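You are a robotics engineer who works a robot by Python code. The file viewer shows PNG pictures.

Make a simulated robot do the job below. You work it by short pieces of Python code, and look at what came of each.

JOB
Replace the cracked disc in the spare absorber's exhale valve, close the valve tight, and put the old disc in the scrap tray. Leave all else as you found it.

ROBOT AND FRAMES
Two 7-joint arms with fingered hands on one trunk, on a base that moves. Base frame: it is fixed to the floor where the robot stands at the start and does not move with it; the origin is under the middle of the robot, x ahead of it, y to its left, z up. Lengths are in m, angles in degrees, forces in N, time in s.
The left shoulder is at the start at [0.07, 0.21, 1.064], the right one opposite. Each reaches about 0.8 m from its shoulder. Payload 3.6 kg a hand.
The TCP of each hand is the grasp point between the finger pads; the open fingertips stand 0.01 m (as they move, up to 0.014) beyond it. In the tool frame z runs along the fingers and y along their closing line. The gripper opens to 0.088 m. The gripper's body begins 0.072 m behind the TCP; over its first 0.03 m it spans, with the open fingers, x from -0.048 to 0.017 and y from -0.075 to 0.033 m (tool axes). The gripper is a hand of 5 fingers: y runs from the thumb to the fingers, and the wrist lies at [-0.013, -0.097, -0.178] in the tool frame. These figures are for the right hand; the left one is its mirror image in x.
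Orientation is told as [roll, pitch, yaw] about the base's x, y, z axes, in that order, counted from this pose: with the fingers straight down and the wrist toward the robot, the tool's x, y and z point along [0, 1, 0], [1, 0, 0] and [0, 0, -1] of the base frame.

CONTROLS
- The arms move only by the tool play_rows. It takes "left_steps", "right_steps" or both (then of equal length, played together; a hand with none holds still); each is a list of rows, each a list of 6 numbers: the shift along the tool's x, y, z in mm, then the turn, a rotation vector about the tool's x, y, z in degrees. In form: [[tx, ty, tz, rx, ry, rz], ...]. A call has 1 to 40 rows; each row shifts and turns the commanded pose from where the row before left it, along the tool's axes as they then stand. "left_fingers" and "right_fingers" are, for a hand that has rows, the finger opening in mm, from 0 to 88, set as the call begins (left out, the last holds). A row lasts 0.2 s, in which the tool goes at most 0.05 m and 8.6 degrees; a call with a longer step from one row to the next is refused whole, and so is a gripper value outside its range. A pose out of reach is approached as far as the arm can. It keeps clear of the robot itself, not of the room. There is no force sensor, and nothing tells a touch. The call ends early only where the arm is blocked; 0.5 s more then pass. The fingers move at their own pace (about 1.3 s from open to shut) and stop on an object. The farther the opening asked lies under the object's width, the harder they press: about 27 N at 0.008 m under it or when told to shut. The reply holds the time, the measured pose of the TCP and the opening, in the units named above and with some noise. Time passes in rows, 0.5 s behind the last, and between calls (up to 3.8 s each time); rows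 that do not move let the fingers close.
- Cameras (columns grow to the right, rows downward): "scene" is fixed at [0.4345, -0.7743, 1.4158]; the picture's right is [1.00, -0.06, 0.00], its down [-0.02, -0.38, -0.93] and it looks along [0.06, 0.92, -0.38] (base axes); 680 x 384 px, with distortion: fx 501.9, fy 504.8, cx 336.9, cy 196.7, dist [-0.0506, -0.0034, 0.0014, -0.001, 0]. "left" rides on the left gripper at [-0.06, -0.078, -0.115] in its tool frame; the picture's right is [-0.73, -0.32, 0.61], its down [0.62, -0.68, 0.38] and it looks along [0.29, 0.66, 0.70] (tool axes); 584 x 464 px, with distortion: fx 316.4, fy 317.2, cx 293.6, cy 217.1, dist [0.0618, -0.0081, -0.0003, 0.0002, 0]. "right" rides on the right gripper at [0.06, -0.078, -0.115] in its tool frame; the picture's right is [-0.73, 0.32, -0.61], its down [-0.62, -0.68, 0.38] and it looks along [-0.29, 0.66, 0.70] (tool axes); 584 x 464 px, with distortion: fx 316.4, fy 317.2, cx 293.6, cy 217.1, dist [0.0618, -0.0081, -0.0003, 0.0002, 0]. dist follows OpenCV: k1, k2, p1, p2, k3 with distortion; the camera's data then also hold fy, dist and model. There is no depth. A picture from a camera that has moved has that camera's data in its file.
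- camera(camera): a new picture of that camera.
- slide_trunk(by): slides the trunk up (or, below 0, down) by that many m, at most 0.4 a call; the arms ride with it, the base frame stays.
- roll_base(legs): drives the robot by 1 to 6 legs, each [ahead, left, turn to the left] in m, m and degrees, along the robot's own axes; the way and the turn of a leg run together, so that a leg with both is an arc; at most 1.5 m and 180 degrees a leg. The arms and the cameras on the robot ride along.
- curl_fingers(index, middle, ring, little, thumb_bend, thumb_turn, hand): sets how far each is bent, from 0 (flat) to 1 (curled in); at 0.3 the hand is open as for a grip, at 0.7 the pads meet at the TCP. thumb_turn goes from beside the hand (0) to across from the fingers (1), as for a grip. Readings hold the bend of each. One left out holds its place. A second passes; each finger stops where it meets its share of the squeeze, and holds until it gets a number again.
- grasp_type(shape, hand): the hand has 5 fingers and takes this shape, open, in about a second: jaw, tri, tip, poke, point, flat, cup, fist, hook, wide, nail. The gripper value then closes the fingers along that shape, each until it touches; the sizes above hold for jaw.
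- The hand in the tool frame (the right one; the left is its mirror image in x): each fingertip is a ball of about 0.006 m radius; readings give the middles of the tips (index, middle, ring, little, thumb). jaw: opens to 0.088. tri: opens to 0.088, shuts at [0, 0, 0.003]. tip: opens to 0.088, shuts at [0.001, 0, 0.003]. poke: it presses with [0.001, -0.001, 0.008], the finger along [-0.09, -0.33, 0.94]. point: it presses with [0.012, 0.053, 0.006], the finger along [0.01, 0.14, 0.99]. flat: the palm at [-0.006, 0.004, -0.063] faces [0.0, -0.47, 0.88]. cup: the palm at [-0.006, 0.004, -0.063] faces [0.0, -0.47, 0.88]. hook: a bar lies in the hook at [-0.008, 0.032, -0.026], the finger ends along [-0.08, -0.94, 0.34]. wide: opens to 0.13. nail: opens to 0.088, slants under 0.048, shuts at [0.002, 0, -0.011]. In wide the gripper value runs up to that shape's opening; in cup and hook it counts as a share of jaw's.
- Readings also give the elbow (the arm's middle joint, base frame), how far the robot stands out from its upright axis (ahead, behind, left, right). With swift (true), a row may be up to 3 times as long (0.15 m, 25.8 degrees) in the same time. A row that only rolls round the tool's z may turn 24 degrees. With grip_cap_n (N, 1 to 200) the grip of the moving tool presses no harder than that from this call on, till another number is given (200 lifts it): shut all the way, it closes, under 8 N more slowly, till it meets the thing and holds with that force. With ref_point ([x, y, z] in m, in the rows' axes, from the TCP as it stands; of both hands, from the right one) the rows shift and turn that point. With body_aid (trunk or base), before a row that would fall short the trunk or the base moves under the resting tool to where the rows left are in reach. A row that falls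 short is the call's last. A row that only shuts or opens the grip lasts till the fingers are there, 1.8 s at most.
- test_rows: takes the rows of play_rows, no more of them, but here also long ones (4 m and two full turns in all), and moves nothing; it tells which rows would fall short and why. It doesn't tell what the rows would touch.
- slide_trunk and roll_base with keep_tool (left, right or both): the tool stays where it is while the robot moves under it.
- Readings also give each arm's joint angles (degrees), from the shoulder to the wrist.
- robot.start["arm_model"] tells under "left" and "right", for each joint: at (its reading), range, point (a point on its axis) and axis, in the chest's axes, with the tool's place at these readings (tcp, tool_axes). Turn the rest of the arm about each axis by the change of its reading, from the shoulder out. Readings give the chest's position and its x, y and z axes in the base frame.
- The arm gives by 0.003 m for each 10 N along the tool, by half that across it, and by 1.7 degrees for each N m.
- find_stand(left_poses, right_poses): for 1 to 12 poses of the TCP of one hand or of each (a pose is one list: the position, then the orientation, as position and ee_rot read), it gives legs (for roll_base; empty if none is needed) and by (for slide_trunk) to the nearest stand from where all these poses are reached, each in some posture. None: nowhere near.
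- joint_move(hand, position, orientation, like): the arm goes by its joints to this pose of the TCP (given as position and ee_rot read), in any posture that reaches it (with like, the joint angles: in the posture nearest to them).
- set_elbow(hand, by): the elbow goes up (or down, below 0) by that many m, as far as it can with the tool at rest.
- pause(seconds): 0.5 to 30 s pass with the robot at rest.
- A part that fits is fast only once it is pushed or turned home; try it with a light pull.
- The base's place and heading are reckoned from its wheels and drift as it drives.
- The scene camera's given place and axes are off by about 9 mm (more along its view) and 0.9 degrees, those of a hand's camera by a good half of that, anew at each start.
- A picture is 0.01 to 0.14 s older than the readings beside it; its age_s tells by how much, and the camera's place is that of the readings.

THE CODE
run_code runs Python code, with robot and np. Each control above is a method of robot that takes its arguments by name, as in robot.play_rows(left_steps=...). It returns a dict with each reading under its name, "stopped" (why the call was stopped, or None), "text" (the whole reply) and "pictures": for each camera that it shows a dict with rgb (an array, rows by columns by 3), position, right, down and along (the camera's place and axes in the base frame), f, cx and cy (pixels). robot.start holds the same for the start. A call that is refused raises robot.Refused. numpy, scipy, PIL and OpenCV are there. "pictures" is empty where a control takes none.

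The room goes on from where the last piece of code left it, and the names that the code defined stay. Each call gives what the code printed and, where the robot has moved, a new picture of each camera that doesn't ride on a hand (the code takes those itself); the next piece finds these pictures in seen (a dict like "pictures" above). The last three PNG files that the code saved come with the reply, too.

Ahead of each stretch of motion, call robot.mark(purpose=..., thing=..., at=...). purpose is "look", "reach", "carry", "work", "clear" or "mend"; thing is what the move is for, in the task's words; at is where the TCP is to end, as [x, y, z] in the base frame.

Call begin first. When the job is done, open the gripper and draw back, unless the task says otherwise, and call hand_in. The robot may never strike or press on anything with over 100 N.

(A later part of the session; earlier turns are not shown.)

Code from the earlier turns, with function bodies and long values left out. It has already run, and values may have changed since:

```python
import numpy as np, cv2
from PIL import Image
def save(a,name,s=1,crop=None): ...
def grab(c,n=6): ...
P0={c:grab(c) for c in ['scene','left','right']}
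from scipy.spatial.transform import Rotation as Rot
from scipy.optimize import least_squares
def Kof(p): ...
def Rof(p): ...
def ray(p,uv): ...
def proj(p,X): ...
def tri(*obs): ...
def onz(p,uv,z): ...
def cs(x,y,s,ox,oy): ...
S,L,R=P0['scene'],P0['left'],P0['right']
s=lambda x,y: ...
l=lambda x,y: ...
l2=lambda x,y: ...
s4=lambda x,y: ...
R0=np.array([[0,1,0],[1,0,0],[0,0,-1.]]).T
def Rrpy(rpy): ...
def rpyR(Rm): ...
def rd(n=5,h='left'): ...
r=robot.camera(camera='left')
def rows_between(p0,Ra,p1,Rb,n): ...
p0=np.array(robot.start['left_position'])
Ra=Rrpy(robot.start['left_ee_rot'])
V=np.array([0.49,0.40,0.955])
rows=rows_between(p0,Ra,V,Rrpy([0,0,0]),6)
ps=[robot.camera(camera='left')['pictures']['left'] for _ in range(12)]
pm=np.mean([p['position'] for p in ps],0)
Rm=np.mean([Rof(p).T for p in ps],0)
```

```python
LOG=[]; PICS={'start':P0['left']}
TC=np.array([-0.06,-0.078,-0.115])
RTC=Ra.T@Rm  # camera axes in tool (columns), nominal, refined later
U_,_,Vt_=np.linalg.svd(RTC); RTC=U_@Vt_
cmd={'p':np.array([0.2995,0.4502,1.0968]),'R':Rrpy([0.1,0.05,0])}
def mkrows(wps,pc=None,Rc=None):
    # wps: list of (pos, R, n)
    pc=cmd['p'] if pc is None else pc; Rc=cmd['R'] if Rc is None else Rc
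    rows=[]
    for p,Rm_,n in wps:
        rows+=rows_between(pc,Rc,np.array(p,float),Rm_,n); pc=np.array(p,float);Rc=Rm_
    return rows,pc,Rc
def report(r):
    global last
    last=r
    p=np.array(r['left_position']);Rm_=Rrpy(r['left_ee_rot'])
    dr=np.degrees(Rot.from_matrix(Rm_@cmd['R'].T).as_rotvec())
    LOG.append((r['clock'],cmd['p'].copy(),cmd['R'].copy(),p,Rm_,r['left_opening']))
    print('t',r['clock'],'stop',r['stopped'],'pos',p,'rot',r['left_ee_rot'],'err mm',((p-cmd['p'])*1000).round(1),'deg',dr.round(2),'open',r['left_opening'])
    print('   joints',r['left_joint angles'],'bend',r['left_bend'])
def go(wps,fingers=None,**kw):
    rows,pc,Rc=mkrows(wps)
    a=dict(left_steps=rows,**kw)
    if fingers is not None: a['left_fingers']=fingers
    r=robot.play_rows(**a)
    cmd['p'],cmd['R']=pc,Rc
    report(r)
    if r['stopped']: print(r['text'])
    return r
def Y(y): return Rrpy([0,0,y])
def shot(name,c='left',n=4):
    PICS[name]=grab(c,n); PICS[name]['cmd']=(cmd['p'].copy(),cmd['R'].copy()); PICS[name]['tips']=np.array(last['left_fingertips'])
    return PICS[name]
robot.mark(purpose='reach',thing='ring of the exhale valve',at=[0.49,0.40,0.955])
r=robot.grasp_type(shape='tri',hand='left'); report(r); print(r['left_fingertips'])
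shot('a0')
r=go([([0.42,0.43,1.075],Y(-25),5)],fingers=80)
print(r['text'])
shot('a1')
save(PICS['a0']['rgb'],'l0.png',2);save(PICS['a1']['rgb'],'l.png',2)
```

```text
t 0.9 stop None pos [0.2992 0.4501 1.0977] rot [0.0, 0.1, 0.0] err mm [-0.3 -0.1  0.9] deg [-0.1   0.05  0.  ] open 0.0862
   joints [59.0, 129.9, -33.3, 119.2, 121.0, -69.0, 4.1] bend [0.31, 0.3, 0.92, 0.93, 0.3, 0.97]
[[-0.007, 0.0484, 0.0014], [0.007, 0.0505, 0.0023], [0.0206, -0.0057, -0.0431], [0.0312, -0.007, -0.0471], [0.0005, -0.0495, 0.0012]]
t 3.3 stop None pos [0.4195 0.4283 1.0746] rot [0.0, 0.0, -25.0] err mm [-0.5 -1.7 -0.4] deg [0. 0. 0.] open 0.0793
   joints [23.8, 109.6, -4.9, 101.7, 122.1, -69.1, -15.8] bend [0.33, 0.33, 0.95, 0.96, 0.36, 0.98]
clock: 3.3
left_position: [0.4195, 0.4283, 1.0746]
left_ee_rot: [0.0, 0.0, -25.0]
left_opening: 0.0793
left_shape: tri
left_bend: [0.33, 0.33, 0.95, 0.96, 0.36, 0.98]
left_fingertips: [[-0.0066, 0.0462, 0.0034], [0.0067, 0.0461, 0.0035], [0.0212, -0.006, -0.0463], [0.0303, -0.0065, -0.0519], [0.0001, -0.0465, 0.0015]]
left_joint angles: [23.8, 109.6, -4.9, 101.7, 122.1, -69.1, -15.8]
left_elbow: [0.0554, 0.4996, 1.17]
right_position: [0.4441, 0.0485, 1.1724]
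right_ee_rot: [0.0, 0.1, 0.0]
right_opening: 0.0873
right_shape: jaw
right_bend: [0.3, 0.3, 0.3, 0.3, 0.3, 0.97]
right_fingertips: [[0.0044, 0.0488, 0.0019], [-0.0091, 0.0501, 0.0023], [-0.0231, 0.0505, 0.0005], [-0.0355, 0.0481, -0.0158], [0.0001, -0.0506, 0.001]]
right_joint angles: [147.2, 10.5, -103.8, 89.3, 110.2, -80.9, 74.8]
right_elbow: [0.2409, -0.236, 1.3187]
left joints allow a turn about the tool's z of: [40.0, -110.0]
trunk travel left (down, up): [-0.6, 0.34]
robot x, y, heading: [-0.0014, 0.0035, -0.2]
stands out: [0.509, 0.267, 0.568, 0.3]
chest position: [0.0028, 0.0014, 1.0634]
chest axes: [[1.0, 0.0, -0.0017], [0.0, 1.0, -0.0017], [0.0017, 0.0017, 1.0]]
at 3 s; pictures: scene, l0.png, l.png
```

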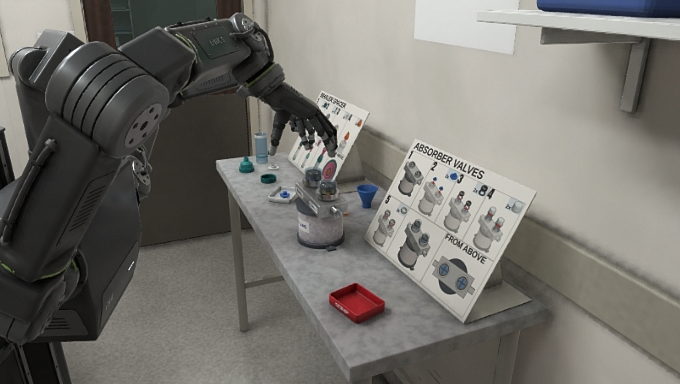

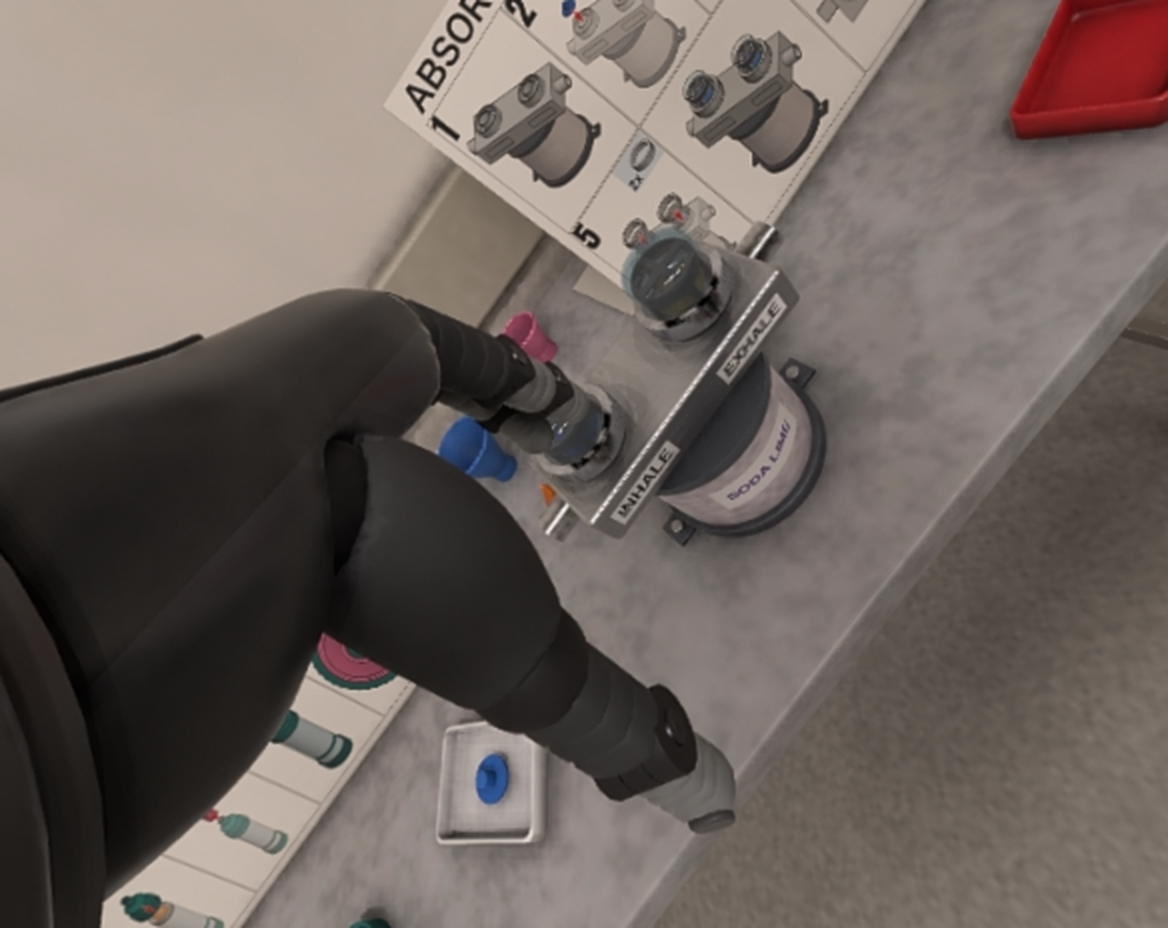

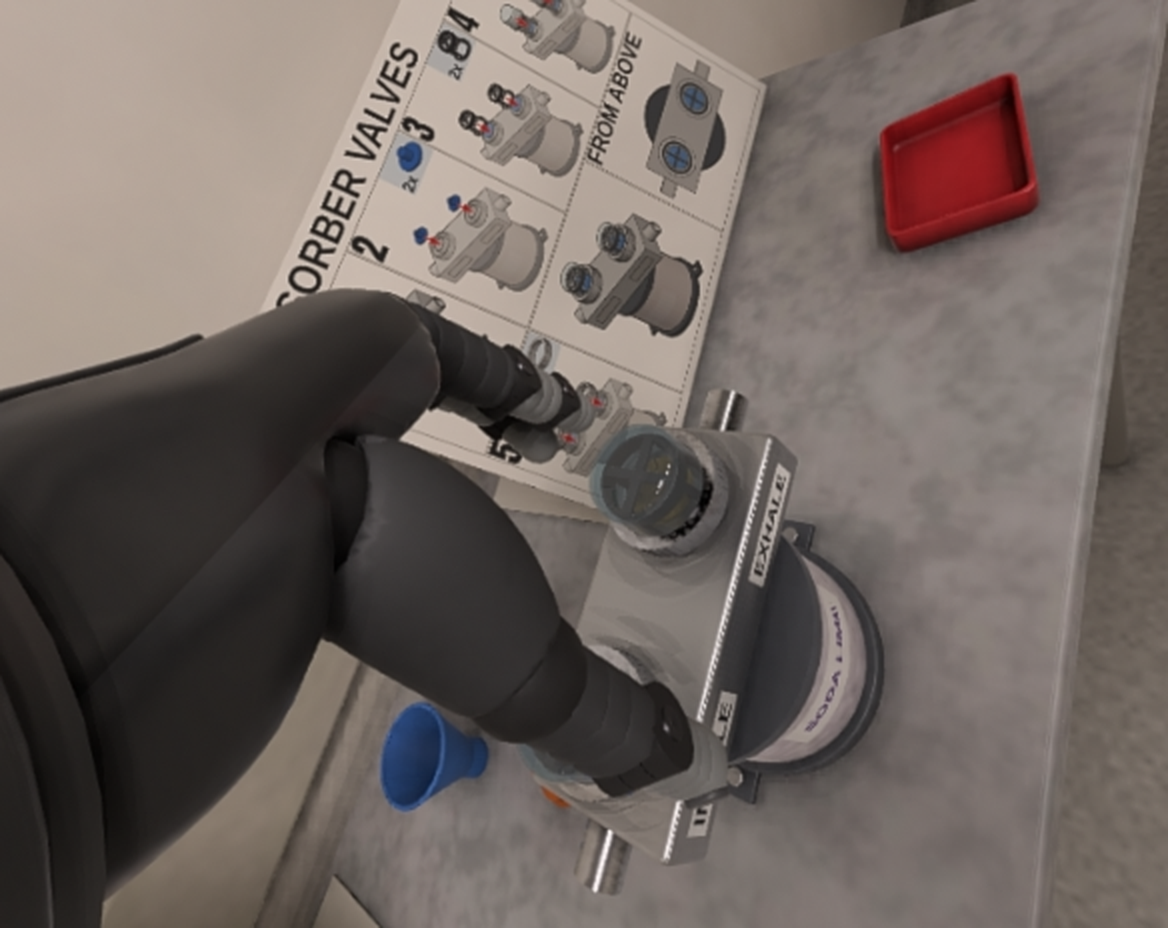

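```python
A0,A1=PICS['a0'],PICS['a1']
print('block corner R',tri((A0,l(833,337)),(A1,l2(774,438))))
print('block corner L',tri((A0,l(276,1090)),(A1,l2(665,859))))
print('bolt',tri((A0,l(880,635)),(A1,l2(790,534))),tri((A0,l(533,1098)),(A1,l2(735,776))))
print('dome top',tri((A0,l(470,305)),(A1,l2(628,470))))
r=go([([0.475,0.405,1.04],Y(-55),5)])
shot('a2')
save(PICS['a2']['rgb'],'l.png',2)
```

```text
block corner R (array([0.4812, 0.3604, 0.9371]), [0.0007, 0.0007])
block corner L (array([0.4302, 0.5289, 0.9318]), [0.0002, 0.0002])
bolt (array([0.5165, 0.3875, 0.8067]), [0.0002, 0.0002]) (array([0.4709, 0.5242, 0.8064]), [0.0001, 0.0001])
dome top (array([0.5165, 0.4065, 0.9717]), [0.0005, 0.0005])
t 5.0 stop None pos [0.4755 0.4036 1.0404] rot [0.1, -0.1, -55.1] err mm [ 0.5 -1.4  0.4] deg [-0.02 -0.14 -0.1 ] open 0.0793
   joints [-18.0, 113.8, 23.0, 85.7, 141.4, -71.2, -53.8] bend [0.33, 0.33, 0.95, 0.96, 0.36, 0.98]
at 5 s; pictures: scene, l.png
```

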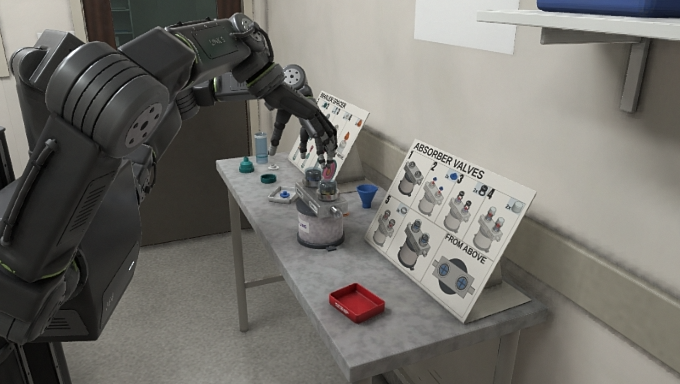

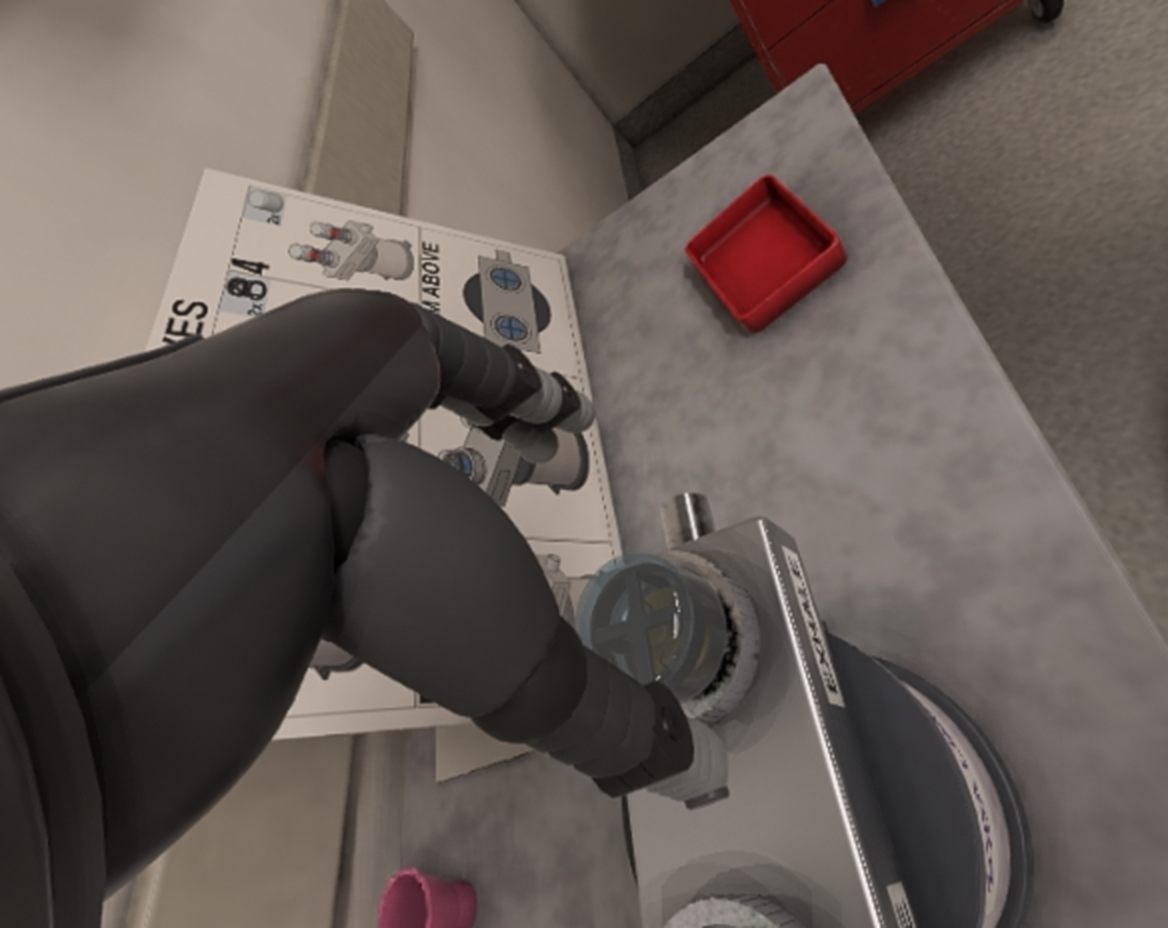

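```python
A2=PICS['a2']
def handmask():
    m=np.ones((464,584),np.uint8)*255
    poly=np.array([(0,185),(100,160),(160,135),(215,140),(275,165),(310,190),(305,240),(270,250),(300,310),(350,335),(380,390),(375,425),(330,425),(290,405),(230,370),(170,335),(140,380),(60,464),(0,464)],np.int32)
    cv2.fillPoly(m,[poly],0); return m
HM=handmask()
def warp_plane(p,O,ex,ey,w,h,res,mask=HM):
    ii,jj=np.meshgrid(np.arange(w),np.arange(h))
    X=O+ii[...,None]*res*np.array(ex)+jj[...,None]*res*np.array(ey)
    Xc=(X.reshape(-1,3)-p['position'])@Rof(p).T
    z=Xc[:,2]; x=Xc[:,0]/np.maximum(z,1e-3); y=Xc[:,1]/np.maximum(z,1e-3)
    k1,k2,p1,p2,k3=p['dist']; r2=x*x+y*y; f=1+k1*r2+k2*r2*r2
    u=p['f']*(x*f+2*p1*x*y+p2*(r2+2*x*x))+p['cx']; v=p['fy']*(y*f+p1*(r2+2*y*y)+2*p2*x*y)+p['cy']
    bad=(z<0.02)|(r2>2.2); u[bad]=-10; v[bad]=-10
    u=u.reshape(h,w).astype(np.float32); v=v.reshape(h,w).astype(np.float32)
    im=cv2.remap(p['rgb'],u,v,cv2.INTER_CUBIC)
    if mask is None or mask.shape!=p['rgb'].shape[:2]: mask=np.ones(p['rgb'].shape[:2],np.uint8)*255
    m=cv2.remap(mask,u,v,cv2.INTER_NEAREST)
    return im,m,u,v
ims=[warp_plane(p,np.array([0.85,0.95,0.80]),[0,-1,0],[-1,0,0],1000,600,0.001)[0] for p in (A0,A1,A2,S,R)]
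save(np.vstack(ims[:3]),'w.png',1); save(np.vstack(ims[3:]),'w2.png',1)
print(tri((A0,l(833,337)),(A1,l2(774,438)),(A2,l2(761,519))))
save(A2['rgb'],'l.png',7,(270,235,420,385))
```

```text
(array([0.484 , 0.3601, 0.9336]), [0.0006, 0.0011, 0.0006])
at 5 s; pictures: w.png, w2.png, l.png
```

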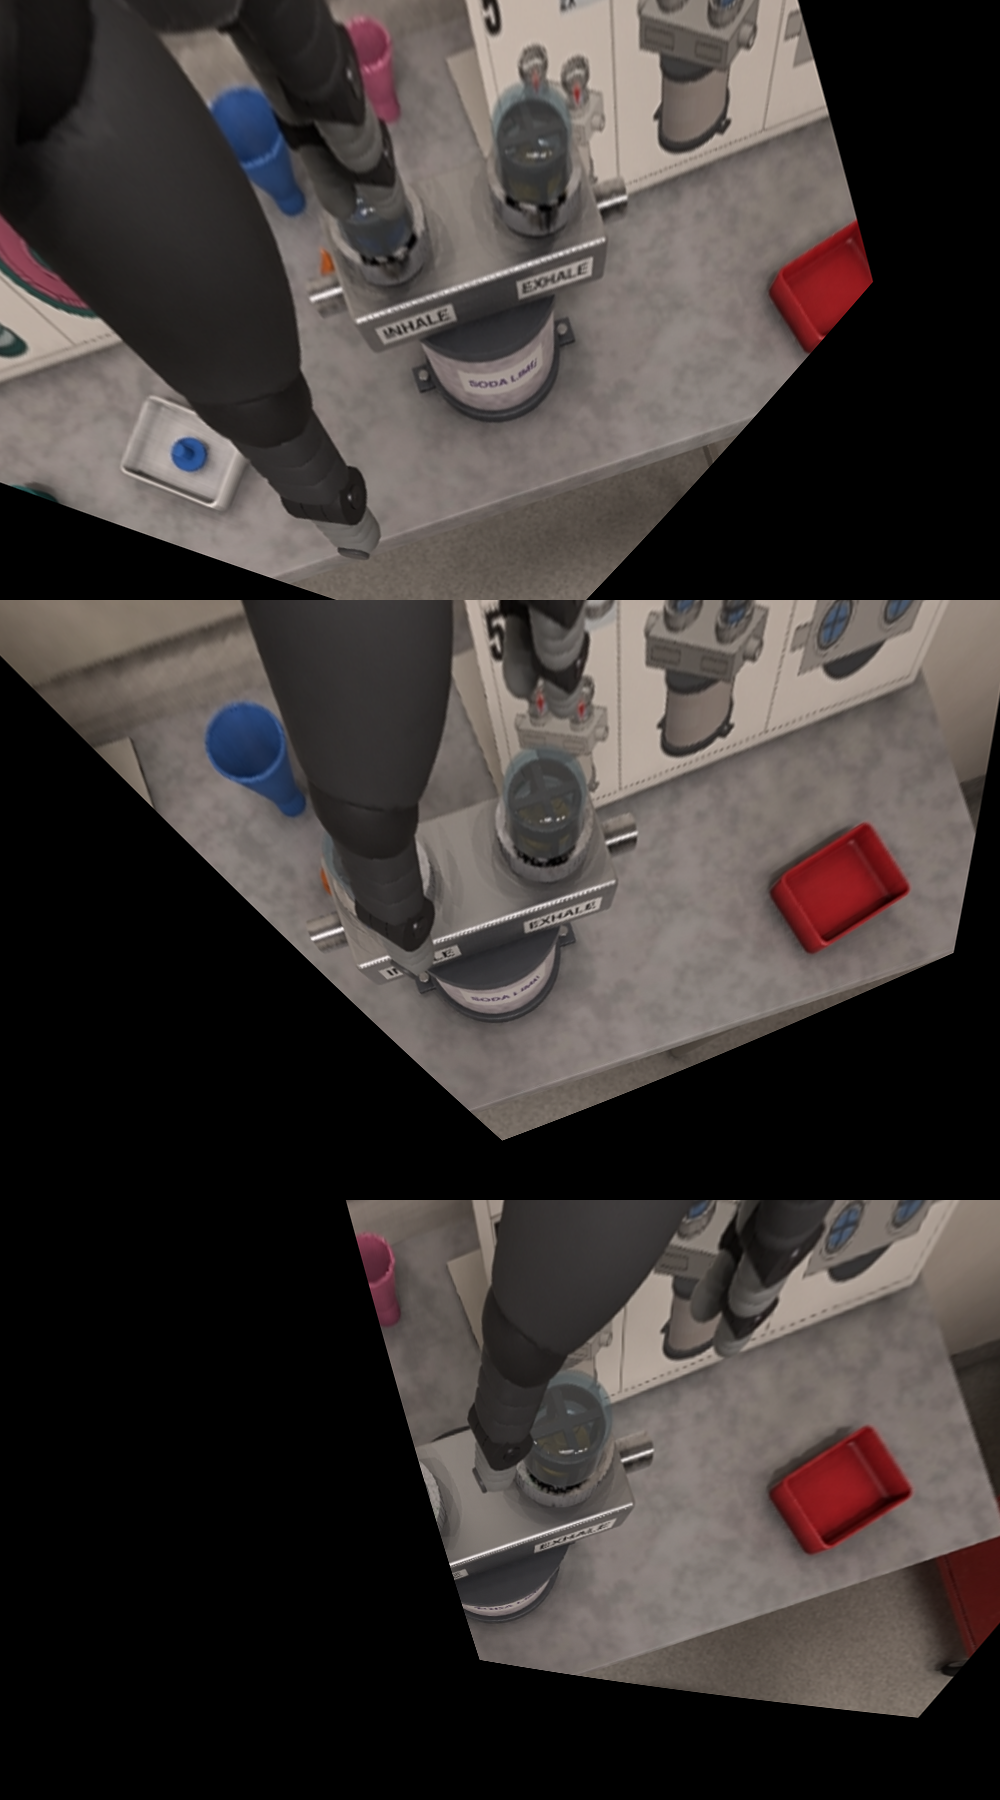

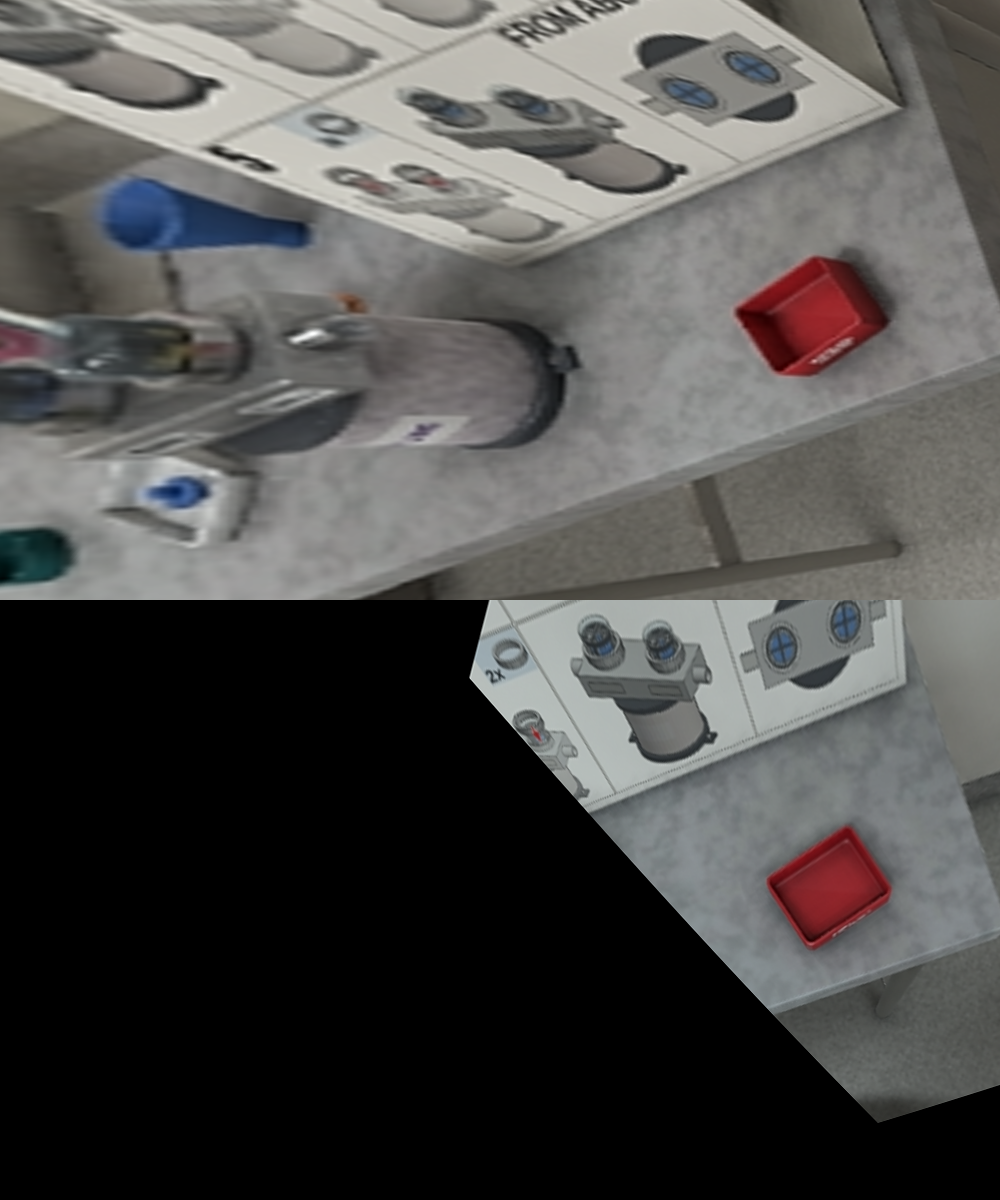

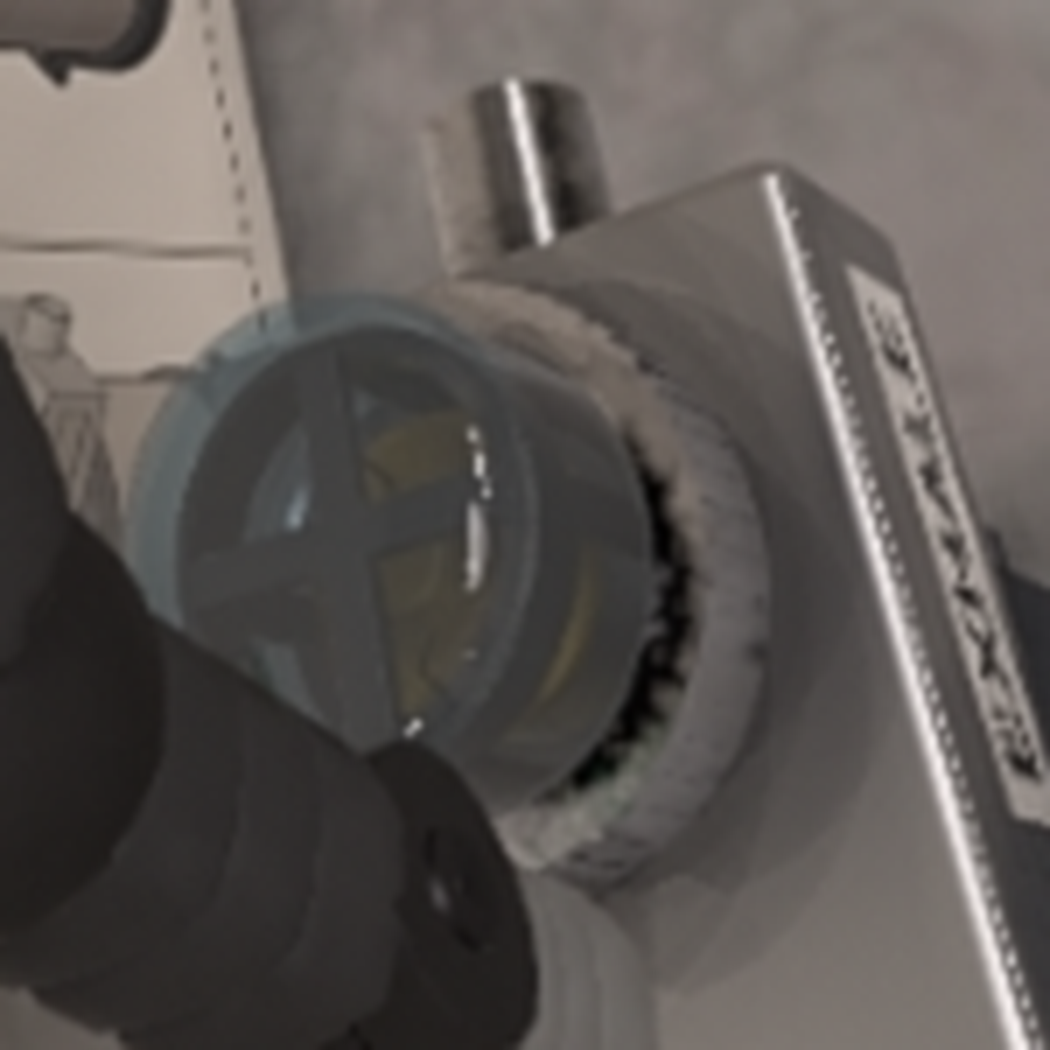

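```python
def toolpose(p):
    Rt=Rof(p).T@RTC.T; U_,_,Vt_=np.linalg.svd(Rt); Rt=U_@Vt_
    return np.array(p['position'])-Rt@TC,Rt
for k in ['a0','a1','a2']:
    tp,Rt=toolpose(PICS[k]); print(k,tp.round(4),rpyR(Rt).round(2),PICS[k]['cmd'][0])
print([ (x[3],rpyR(x[4]).round(2)) for x in LOG])
def draw(p,items,name,s=4,crop=None):
    im=Image.fromarray(p['rgb'])
    if crop is None: crop=(0,0,im.width,im.height)
    im=im.crop(crop); im=np.array(im.resize((int(im.width*s),int(im.height*s)),Image.BICUBIC))
    for X,col in items:
        uv=(proj(p,X)+0.5-np.array(crop[:2]))*s-0.5
        for u in uv:
            if np.all(np.abs(u)<1e4): cv2.circle(im,(int(round(u[0])),int(round(u[1]))),1 if len(uv)>8 else 3,col,-1)
    if name: Image.fromarray(im).save(name)
    return im
def ball(p,c,r):
    d=c-p['position']; d/=np.linalg.norm(d); a=np.cross(d,[0,0,1]);a/=np.linalg.norm(a);b=np.cross(d,a)
    t=np.linspace(0,2*np.pi,40)[:,None]; return c+r*(np.cos(t)*a+np.sin(t)*b)
def circ(c,r,n=72):
    t=np.linspace(0,2*np.pi,n,endpoint=False); return np.array(c)+r*np.c_[np.cos(t),np.sin(t),0*t]
tp,Rt=toolpose(A2)
draw(A2,[(ball(A2,tp+Rt@t,0.006),(0,255,0)) for t in A2['tips'][[0,1,4]]],'l.png',5,(220,160,400,420))
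```

```text
a0 [0.2998 0.4509 1.0962] [0.04 0.15 0.01] [0.2995 0.4502 1.0968]
a1 [0.4199 0.4293 1.076 ] [-1.0e-02  2.0e-02 -2.5e+01] [0.42  0.43  1.075]
a2 [0.476  0.4028 1.0396] [  0.24  -0.06 -55.1 ] [0.475 0.405 1.04 ]
[(array([0.2992, 0.4501, 1.0977]), array([0. , 0.1, 0. ])), (array([0.4195, 0.4283, 1.0746]), array([  0.,   0., -25.])), (array([0.4755, 0.4036, 1.0404]), array([  0.1,  -0.1, -55.1]))]
at 5 s; pictures: l.png
```

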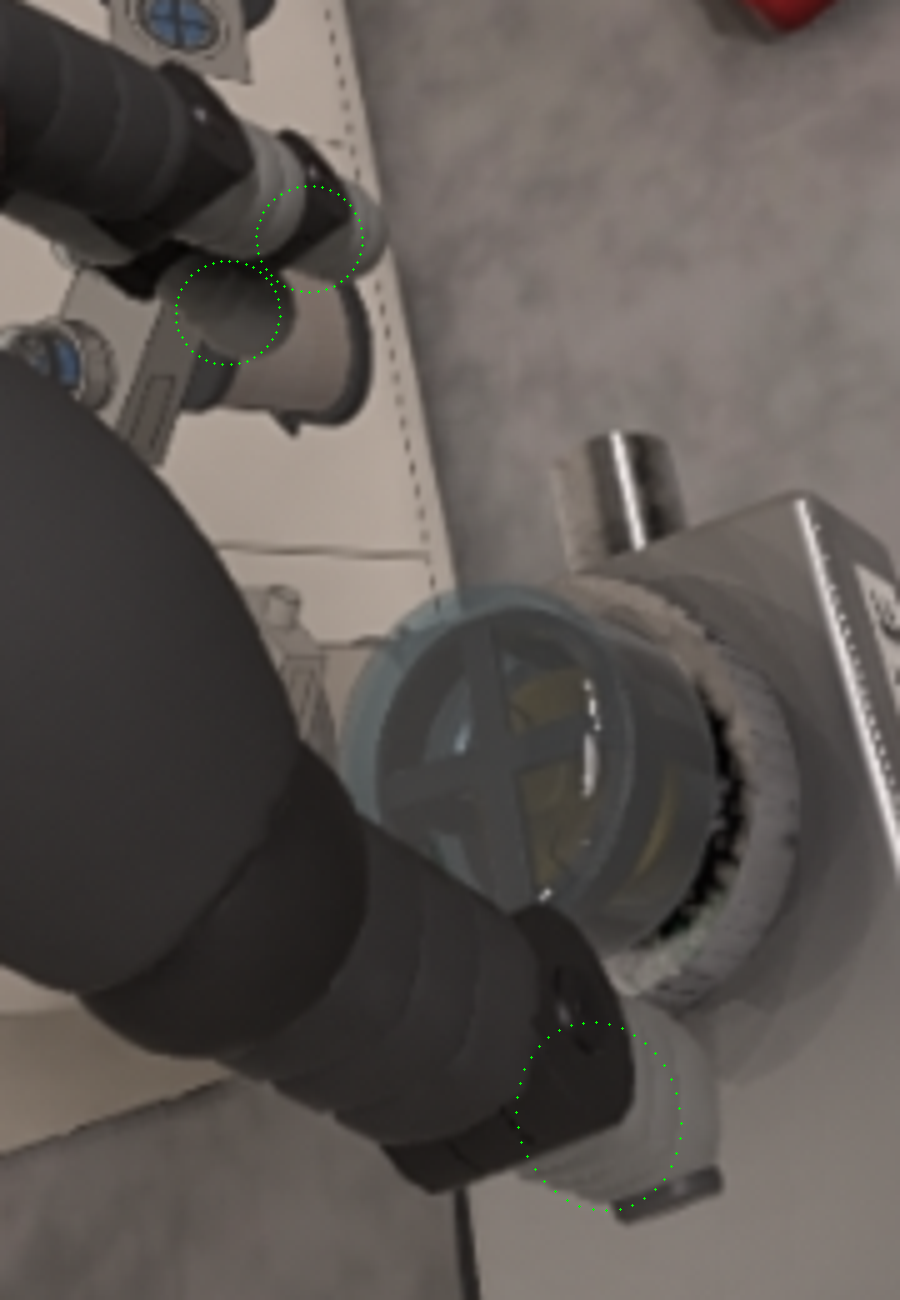

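```python
from scipy.ndimage import gaussian_filter, map_coordinates
def prep(im,m):
    g=im.astype(np.float32).mean(2); mm=(m>0).astype(np.float32)
    lo=gaussian_filter(g*mm,10)/np.maximum(gaussian_filter(mm,10),1e-3)
    return (gaussian_filter(g,1.0)-lo)/np.maximum(lo,20)*100
def match_plane(pics,O,ex,ey,w,h,res,half=20,srch=10,step=25,thr=0.8,extra=None):
    W=[warp_plane(p,np.array(O),ex,ey,w,h,res) for p in pics]
    Ms=[]
    for i,x in enumerate(W):
        m=x[1].copy()
        if extra is not None: m=m&extra(pics[i],x)
        Ms.append(m)
    G=[prep(x[0],m).astype(np.float32) for x,m in zip(W,Ms)]
    tracks=[]
    for y in range(half+srch,h-half-srch-1,step):
        for x in range(half+srch,w-half-srch-1,step):
            ok=[i for i in range(len(pics)) if Ms[i][y-half-3:y+half+4,x-half-3:x+half+4].min()>0]
            if len(ok)<2: continue
            i0=ok[len(ok)//2]; T=G[i0][y-half:y+half+1,x-half:x+half+1]
            gx,gy=np.gradient(T); ev=np.linalg.eigvalsh(np.array([[np.sum(gx*gx),np.sum(gx*gy)],[np.sum(gx*gy),np.sum(gy*gy)]]))
            if ev[0]<0.2*ev[1]: continue
            tr={i0:(W[i0][2][y,x],W[i0][3][y,x])}
            for i in ok:
                if i==i0: continue
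                c=cv2.matchTemplate(G[i][y-half-srch:y+half+srch+1,x-half-srch:x+half+srch+1],T,cv2.TM_CCOEFF_NORMED)
                j,k=np.unravel_index(c.argmax(),c.shape)
                if c[j,k]<thr or j in(0,2*srch) or k in (0,2*srch): continue
                dy=0.5*(c[j-1,k]-c[j+1,k])/(c[j-1,k]-2*c[j,k]+c[j+1,k]); dx=0.5*(c[j,k-1]-c[j,k+1])/(c[j,k-1]-2*c[j,k]+c[j,k+1])
                q=[[y+j-srch+dy],[x+k-srch+dx]]
                tr[i]=(map_coordinates(W[i][2],q,order=1)[0],map_coordinates(W[i][3],q,order=1)[0])
            if len(tr)>=2: tracks.append((np.array(O)+x*res*np.array(ex)+y*res*np.array(ey),tr))
    return tracks,W
def tablemask(p,x):
    im=x[0].astype(float); g=im.mean(2)
    sat=(im.max(2)-im.min(2))/np.maximum(g,1)
    m=((g>95)&(g<150)&(sat<0.17)).astype(np.uint8)*255
    # drop the absorber and what is off the table
    h,w=g.shape; jj,ii=np.mgrid[0:h,0:w]
    m[(jj-(585-(ii-280)*0.335))>-12]=0
    return m
pics=[A0,A1,A2]
tt,W=match_plane(pics,[0.85,0.95,0.80],[0,-1,0],[-1,0,0],1000,600,0.001,extra=tablemask,step=18,half=18,thr=0.7)
print(len(tt))
c1=tri((A1,l2(768,82)),(A2,l2(566,254)))[0]; c2=tri((A2,l2(206,170)),(R,l2(638,91)))[0]; c3=tri((S,s4(781,235)),(L,l2(384,106)))[0]
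print(c1,c2,c3)
eu=np.array([0.31,-0.95,0]);eu/=np.linalg.norm(eu); ev_=c1-c2; ev_-=eu*(ev_@eu); Hc=np.linalg.norm(ev_); ev_/=Hc
Oc=c2-eu*0.42
tc,Wc=match_plane(pics,Oc,eu,ev_,420,int(Hc*1000),0.001,step=18,half=16,thr=0.75)
print(len(tc),Hc)
save(np.hstack([x[0] for x in Wc]),'w.png',1.3)
im=W[1][0].copy()
for X,tr in tt: cv2.circle(im,(int((0.95-X[1])*1000),int((0.85-X[0])*1000)),3,(0,255,0) if len(tr)==3 else (255,255,0),-1)
save(im,'w2.png')
```

```text
118
[0.7657 0.0363 0.8016] [0.8962 0.1016 1.0635] [0.7181 0.4807 1.0682]
36 0.2990311032501391
at 5 s; pictures: w.png, w2.png
```

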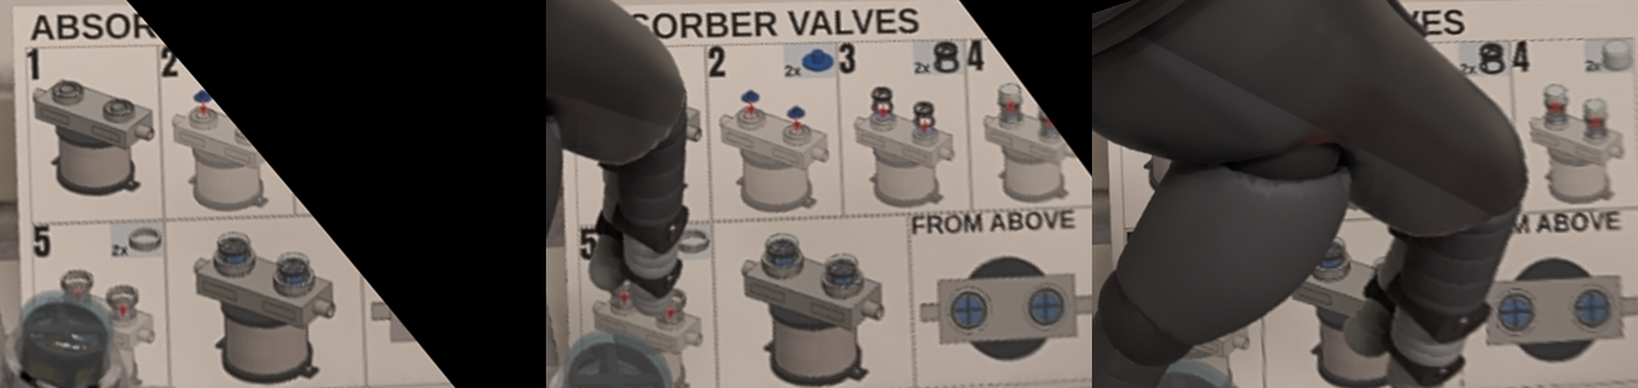

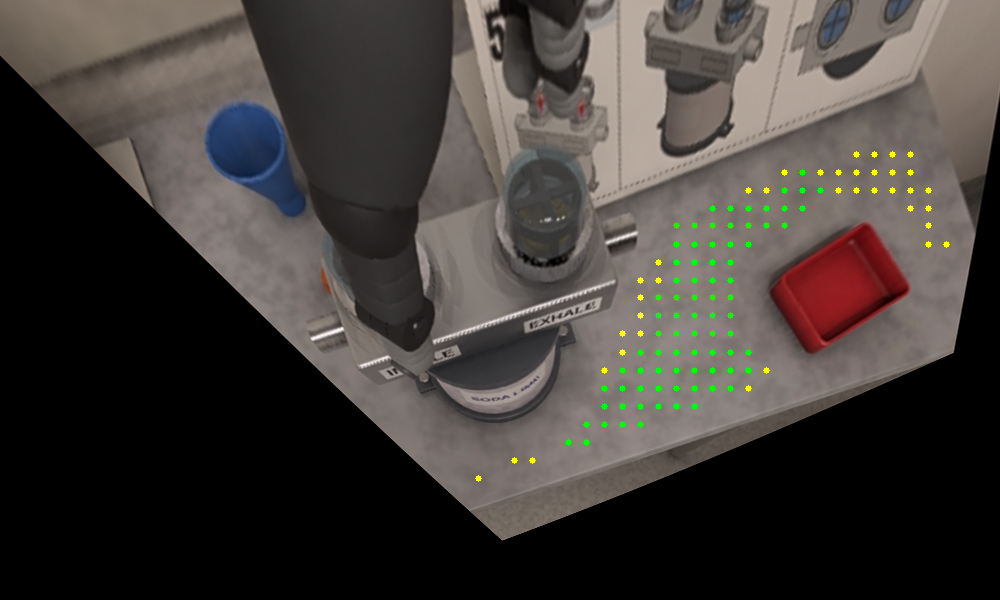

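```python
from scipy.sparse import lil_matrix
for k,i in (('a0',0),('a1',1),('a2',2)): PICS[k]['read']=(LOG[i][3],LOG[i][4])
def shot(name,c='left',n=4):
    PICS[name]=grab(c,n); q=PICS[name]; q['cmd']=(cmd['p'].copy(),cmd['R'].copy()); q['tips']=np.array(last['left_fingertips'])
    q['read']=(np.array(last['left_position']),Rrpy(last['left_ee_rot']))
    return q
def prior_pose(p):
    a,Ra_=toolpose(p); b,Rb_=p['read']
    return (a+b)/2, Rot.from_matrix(np.array([Ra_,Rb_])).mean().as_matrix()
def camfrom(p,tp,Rt,he):
    q=dict(p); Rc=Rt@Rot.from_rotvec(he[3:]).as_matrix()@RTC
    q['position']=tp+Rt@(TC+he[:3]); q['right'],q['down'],q['along']=Rc.T; return q
def norm_uv(p,uv): return cv2.undistortPoints(np.array(uv,float).reshape(-1,1,2),Kof(p),np.array(p['dist'],float))[:,0]
def BA(names,tracks,tipobs=(),sp=0.0005,sr=0.07,verbose=True):
    # tracks: (kind,{name:uv},sigma) kind 'table' or 'free'
    pri={n:prior_pose(PICS[n]) for n in names}; N=len(names); idx={n:i for i,n in enumerate(names)}
    ti=[];ci=[];xy=[];sg=[]
    for t,(kind,tr,s_) in enumerate(tracks):
        for n,uv in tr.items(): ti.append(t);ci.append(idx[n]);xy.append(norm_uv(PICS[n],uv)[0]);sg.append(s_)
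    ti,ci,xy,sg=map(np.array,(ti,ci,xy,sg)); T=len(tracks); tab=np.array([t[0]=='table' for t in tracks])
    def cams(x):
        he=x[:6]; C=[];Rs=[]
        for i,n in enumerate(names):
            d=x[7+6*i:13+6*i]; tp=pri[n][0]+d[:3]; Rt=Rot.from_rotvec(d[3:]).as_matrix()@pri[n][1]
            C.append(tp+Rt@(TC+he[:3])); Rs.append(Rt@Rot.from_rotvec(he[3:]).as_matrix()@RTC)
        return np.array(C),np.array(Rs)
    def pts(x):
        C,Rs=cams(x); d=np.einsum('nij,nj->ni',Rs[ci],np.c_[xy,np.ones(len(xy))]); d/=np.linalg.norm(d,axis=1)[:,None]
        M=np.eye(3)-d[:,:,None]*d[:,None,:]; w=np.ones(len(d))
        for it in range(2):
            A=np.zeros((T,3,3));b=np.zeros((T,3)); np.add.at(A,ti,M*w[:,None,None]); np.add.at(b,ti,np.einsum('nij,nj->ni',M,C[ci])*w[:,None])
            A[tab,2,2]+=1e6; b[tab,2]+=1e6*x[6]
            X=np.linalg.solve(A,b[...,None])[...,0]; w=1/np.sum((X[ti]-C[ci])**2,1)
        return X,C,Rs
    def res(x):
        X,C,Rs=pts(x); Xc=np.einsum('nji,nj->ni',Rs[ci],X[ti]-C[ci])
        e=(Xc[:,:2]/Xc[:,2:]-xy)*316.8/sg[:,None]
        nn=np.linalg.norm(e,axis=1,keepdims=True); e=e*np.sqrt(4*np.log1p((nn/2)**2))/np.maximum(nn,1e-9)
        out=[e.ravel(),x[:3]/0.003,x[3:6]/np.radians(0.35)]
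        d=x[7:].reshape(-1,6); out+=[d[:,:3].ravel()/sp,d[:,3:].ravel()/np.radians(sr)]
        for n,tt_,uv,s_ in tipobs:
            Xc=(Rot.from_rotvec(x[3:6]).as_matrix()@RTC).T@(tt_-TC-x[:3]); out.append((Xc[:2]/Xc[2]-norm_uv(PICS[n],uv)[0])*316.8/s_)
        return np.concatenate(out)
    x0=np.zeros(7+6*N);x0[6]=0.8
    sol=least_squares(res,x0,x_scale=0.001); x=sol.x; cov=np.linalg.inv(sol.jac.T@sol.jac); sd=np.sqrt(np.diag(cov))
    if verbose:
        print('he t mm',(x[:3]*1000).round(2),'+-',(sd[:3]*1000).round(2),'r deg',np.degrees(x[3:6]).round(2),'+-',np.degrees(sd[3:6]).round(2),'table',x[6].round(4),sd[6].round(4))
        e=sol.fun[:2*len(ti)].reshape(-1,2)*sg[:,None]; print('median px',np.median(np.linalg.norm(e,axis=1)).round(3))
        for i,n in enumerate(names): d=x[7+6*i:13+6*i]; print(n,(d[:3]*1000).round(2),np.degrees(d[3:]).round(2))
    out={}
    for i,n in enumerate(names):
        d=x[7+6*i:13+6*i]; tp=pri[n][0]+d[:3]; Rt=Rot.from_rotvec(d[3:]).as_matrix()@pri[n][1]
        out[n]=camfrom(PICS[n],tp,Rt,x[:6]); out[n]['tool']=(tp,Rt)
    return x[:6],x[6],out,pts(x)[0]
nm=['a0','a1','a2']
TR=[('table',{nm[i]:uv for i,uv in tr.items()},0.5) for X,tr in tt]+[('free',{nm[i]:uv for i,uv in tr.items()},0.5) for X,tr in tc]
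a2c=lambda x,y:cs(x,y,7,270,235)
MAN=[('free',{'a0':l(833,337),'a1':l2(774,438),'a2':a2c(771,177)},0.7),('free',{'a0':l(276,1090),'a1':l2(665,859)},0.7),('free',{'a0':l(533,1098),'a1':l2(735,776)},0.7),('free',{'a0':l(880,635),'a1':l2(790,534)},0.7)]
he,zt,CAM,X=BA(nm,TR+MAN); print(X[-4:])
a5=lambda x,y:cs(x,y,5,220,160)
TIP=[('a2',A2['tips'][0],a5(333,228),2.0),('a2',A2['tips'][1],a5(240,306),2.0)]
he,zt,CAM,X=BA(nm,TR+MAN,TIP); print(X[-4:])
tp,Rt=CAM['a2']['tool']
draw(CAM['a2'],[(ball(CAM['a2'],tp+Rt@t,0.006),(0,255,0)) for t in A2['tips'][[0,1,4]]],'l.png',5,(220,160,400,420))
```

```text
he t mm [ 2.47  0.93 -0.01] +- [1.7 1.7 3. ] r deg [ 0.2  -0.06  0.01] +- [0.14 0.13 0.32] table 0.7968 0.005
median px 0.047
a0 [-0.07 -0.12 -0.11] [ 0.01  0.01 -0.02]
a1 [0.1  0.3  0.07] [-0.01 -0.    0.01]
a2 [-0.03 -0.18  0.03] [0.01 0.   0.01]
[[0.48772537 0.36077865 0.92861784]
 [0.43184694 0.53173959 0.92877052]
 [0.47246281 0.52680679 0.80226151]
 [0.51837038 0.38893898 0.80266285]]
he t mm [ 2.59  1.   -0.59] +- [1.16 1.11 1.31] r deg [ 0.2  -0.06  0.03] +- [0.14 0.13 0.3 ] table 0.7973 0.0029
median px 0.046
a0 [-0.07 -0.13 -0.11] [ 0.    0.01 -0.02]
a1 [0.1  0.29 0.07] [-0.01 -0.    0.01]
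a2 [-0.04 -0.15  0.03] [0.01 0.   0.01]
[[0.48785041 0.36076896 0.929148  ]
 [0.43202863 0.53179651 0.9292701 ]
 [0.47264487 0.52683791 0.80273982]
 [0.5185143  0.38892138 0.8031519 ]]
at 5 s; pictures: l.png
```

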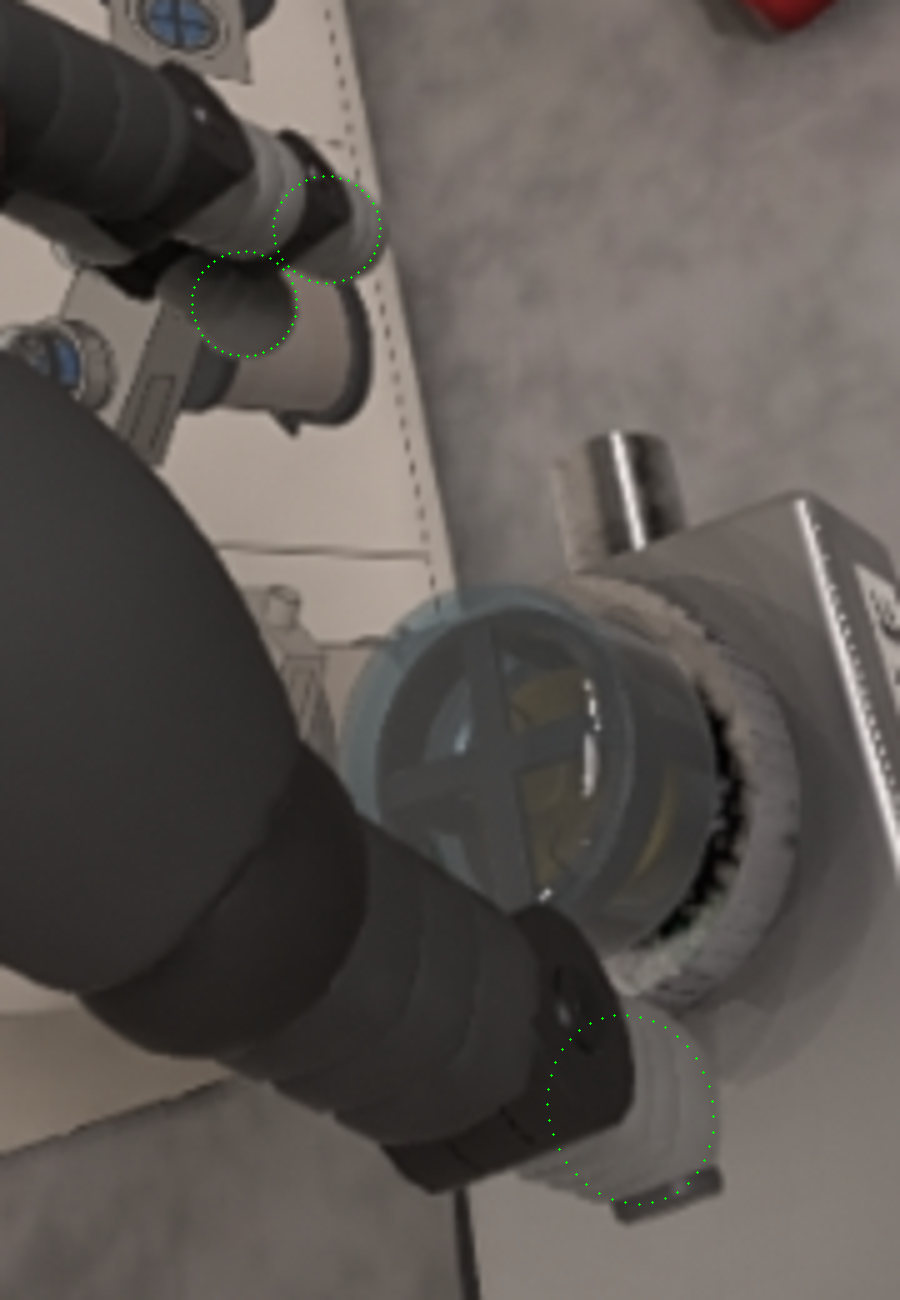

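```python
def enh(p,g=0.7):
    q=dict(p); q['rgb']=(255*np.clip((p['rgb']/255.-0.08)/0.62,0,1)**g).astype(np.uint8); return q
def around(p,X,half):
    u=proj(p,X)[0]; return (int(u[0])-half,int(u[1])-half,int(u[0])+half,int(u[1])+half)
Vg=np.array([0.517,0.408,0.952])
crops={}
for n,half,s_ in (('a0',40,12),('a1',48,10),('a2',60,8)):
    crops[n]=(around(CAM[n],Vg,half),s_); print(n,crops[n])
    draw(enh(CAM[n]),[],n+'.png',s_,crops[n][0])
```

```text
a0 ((296, 100, 376, 180), 12)
a1 ((277, 192, 373, 288), 10)
a2 ((266, 254, 386, 374), 8)
at 5 s; pictures: a0.png, a1.png, a2.png
```

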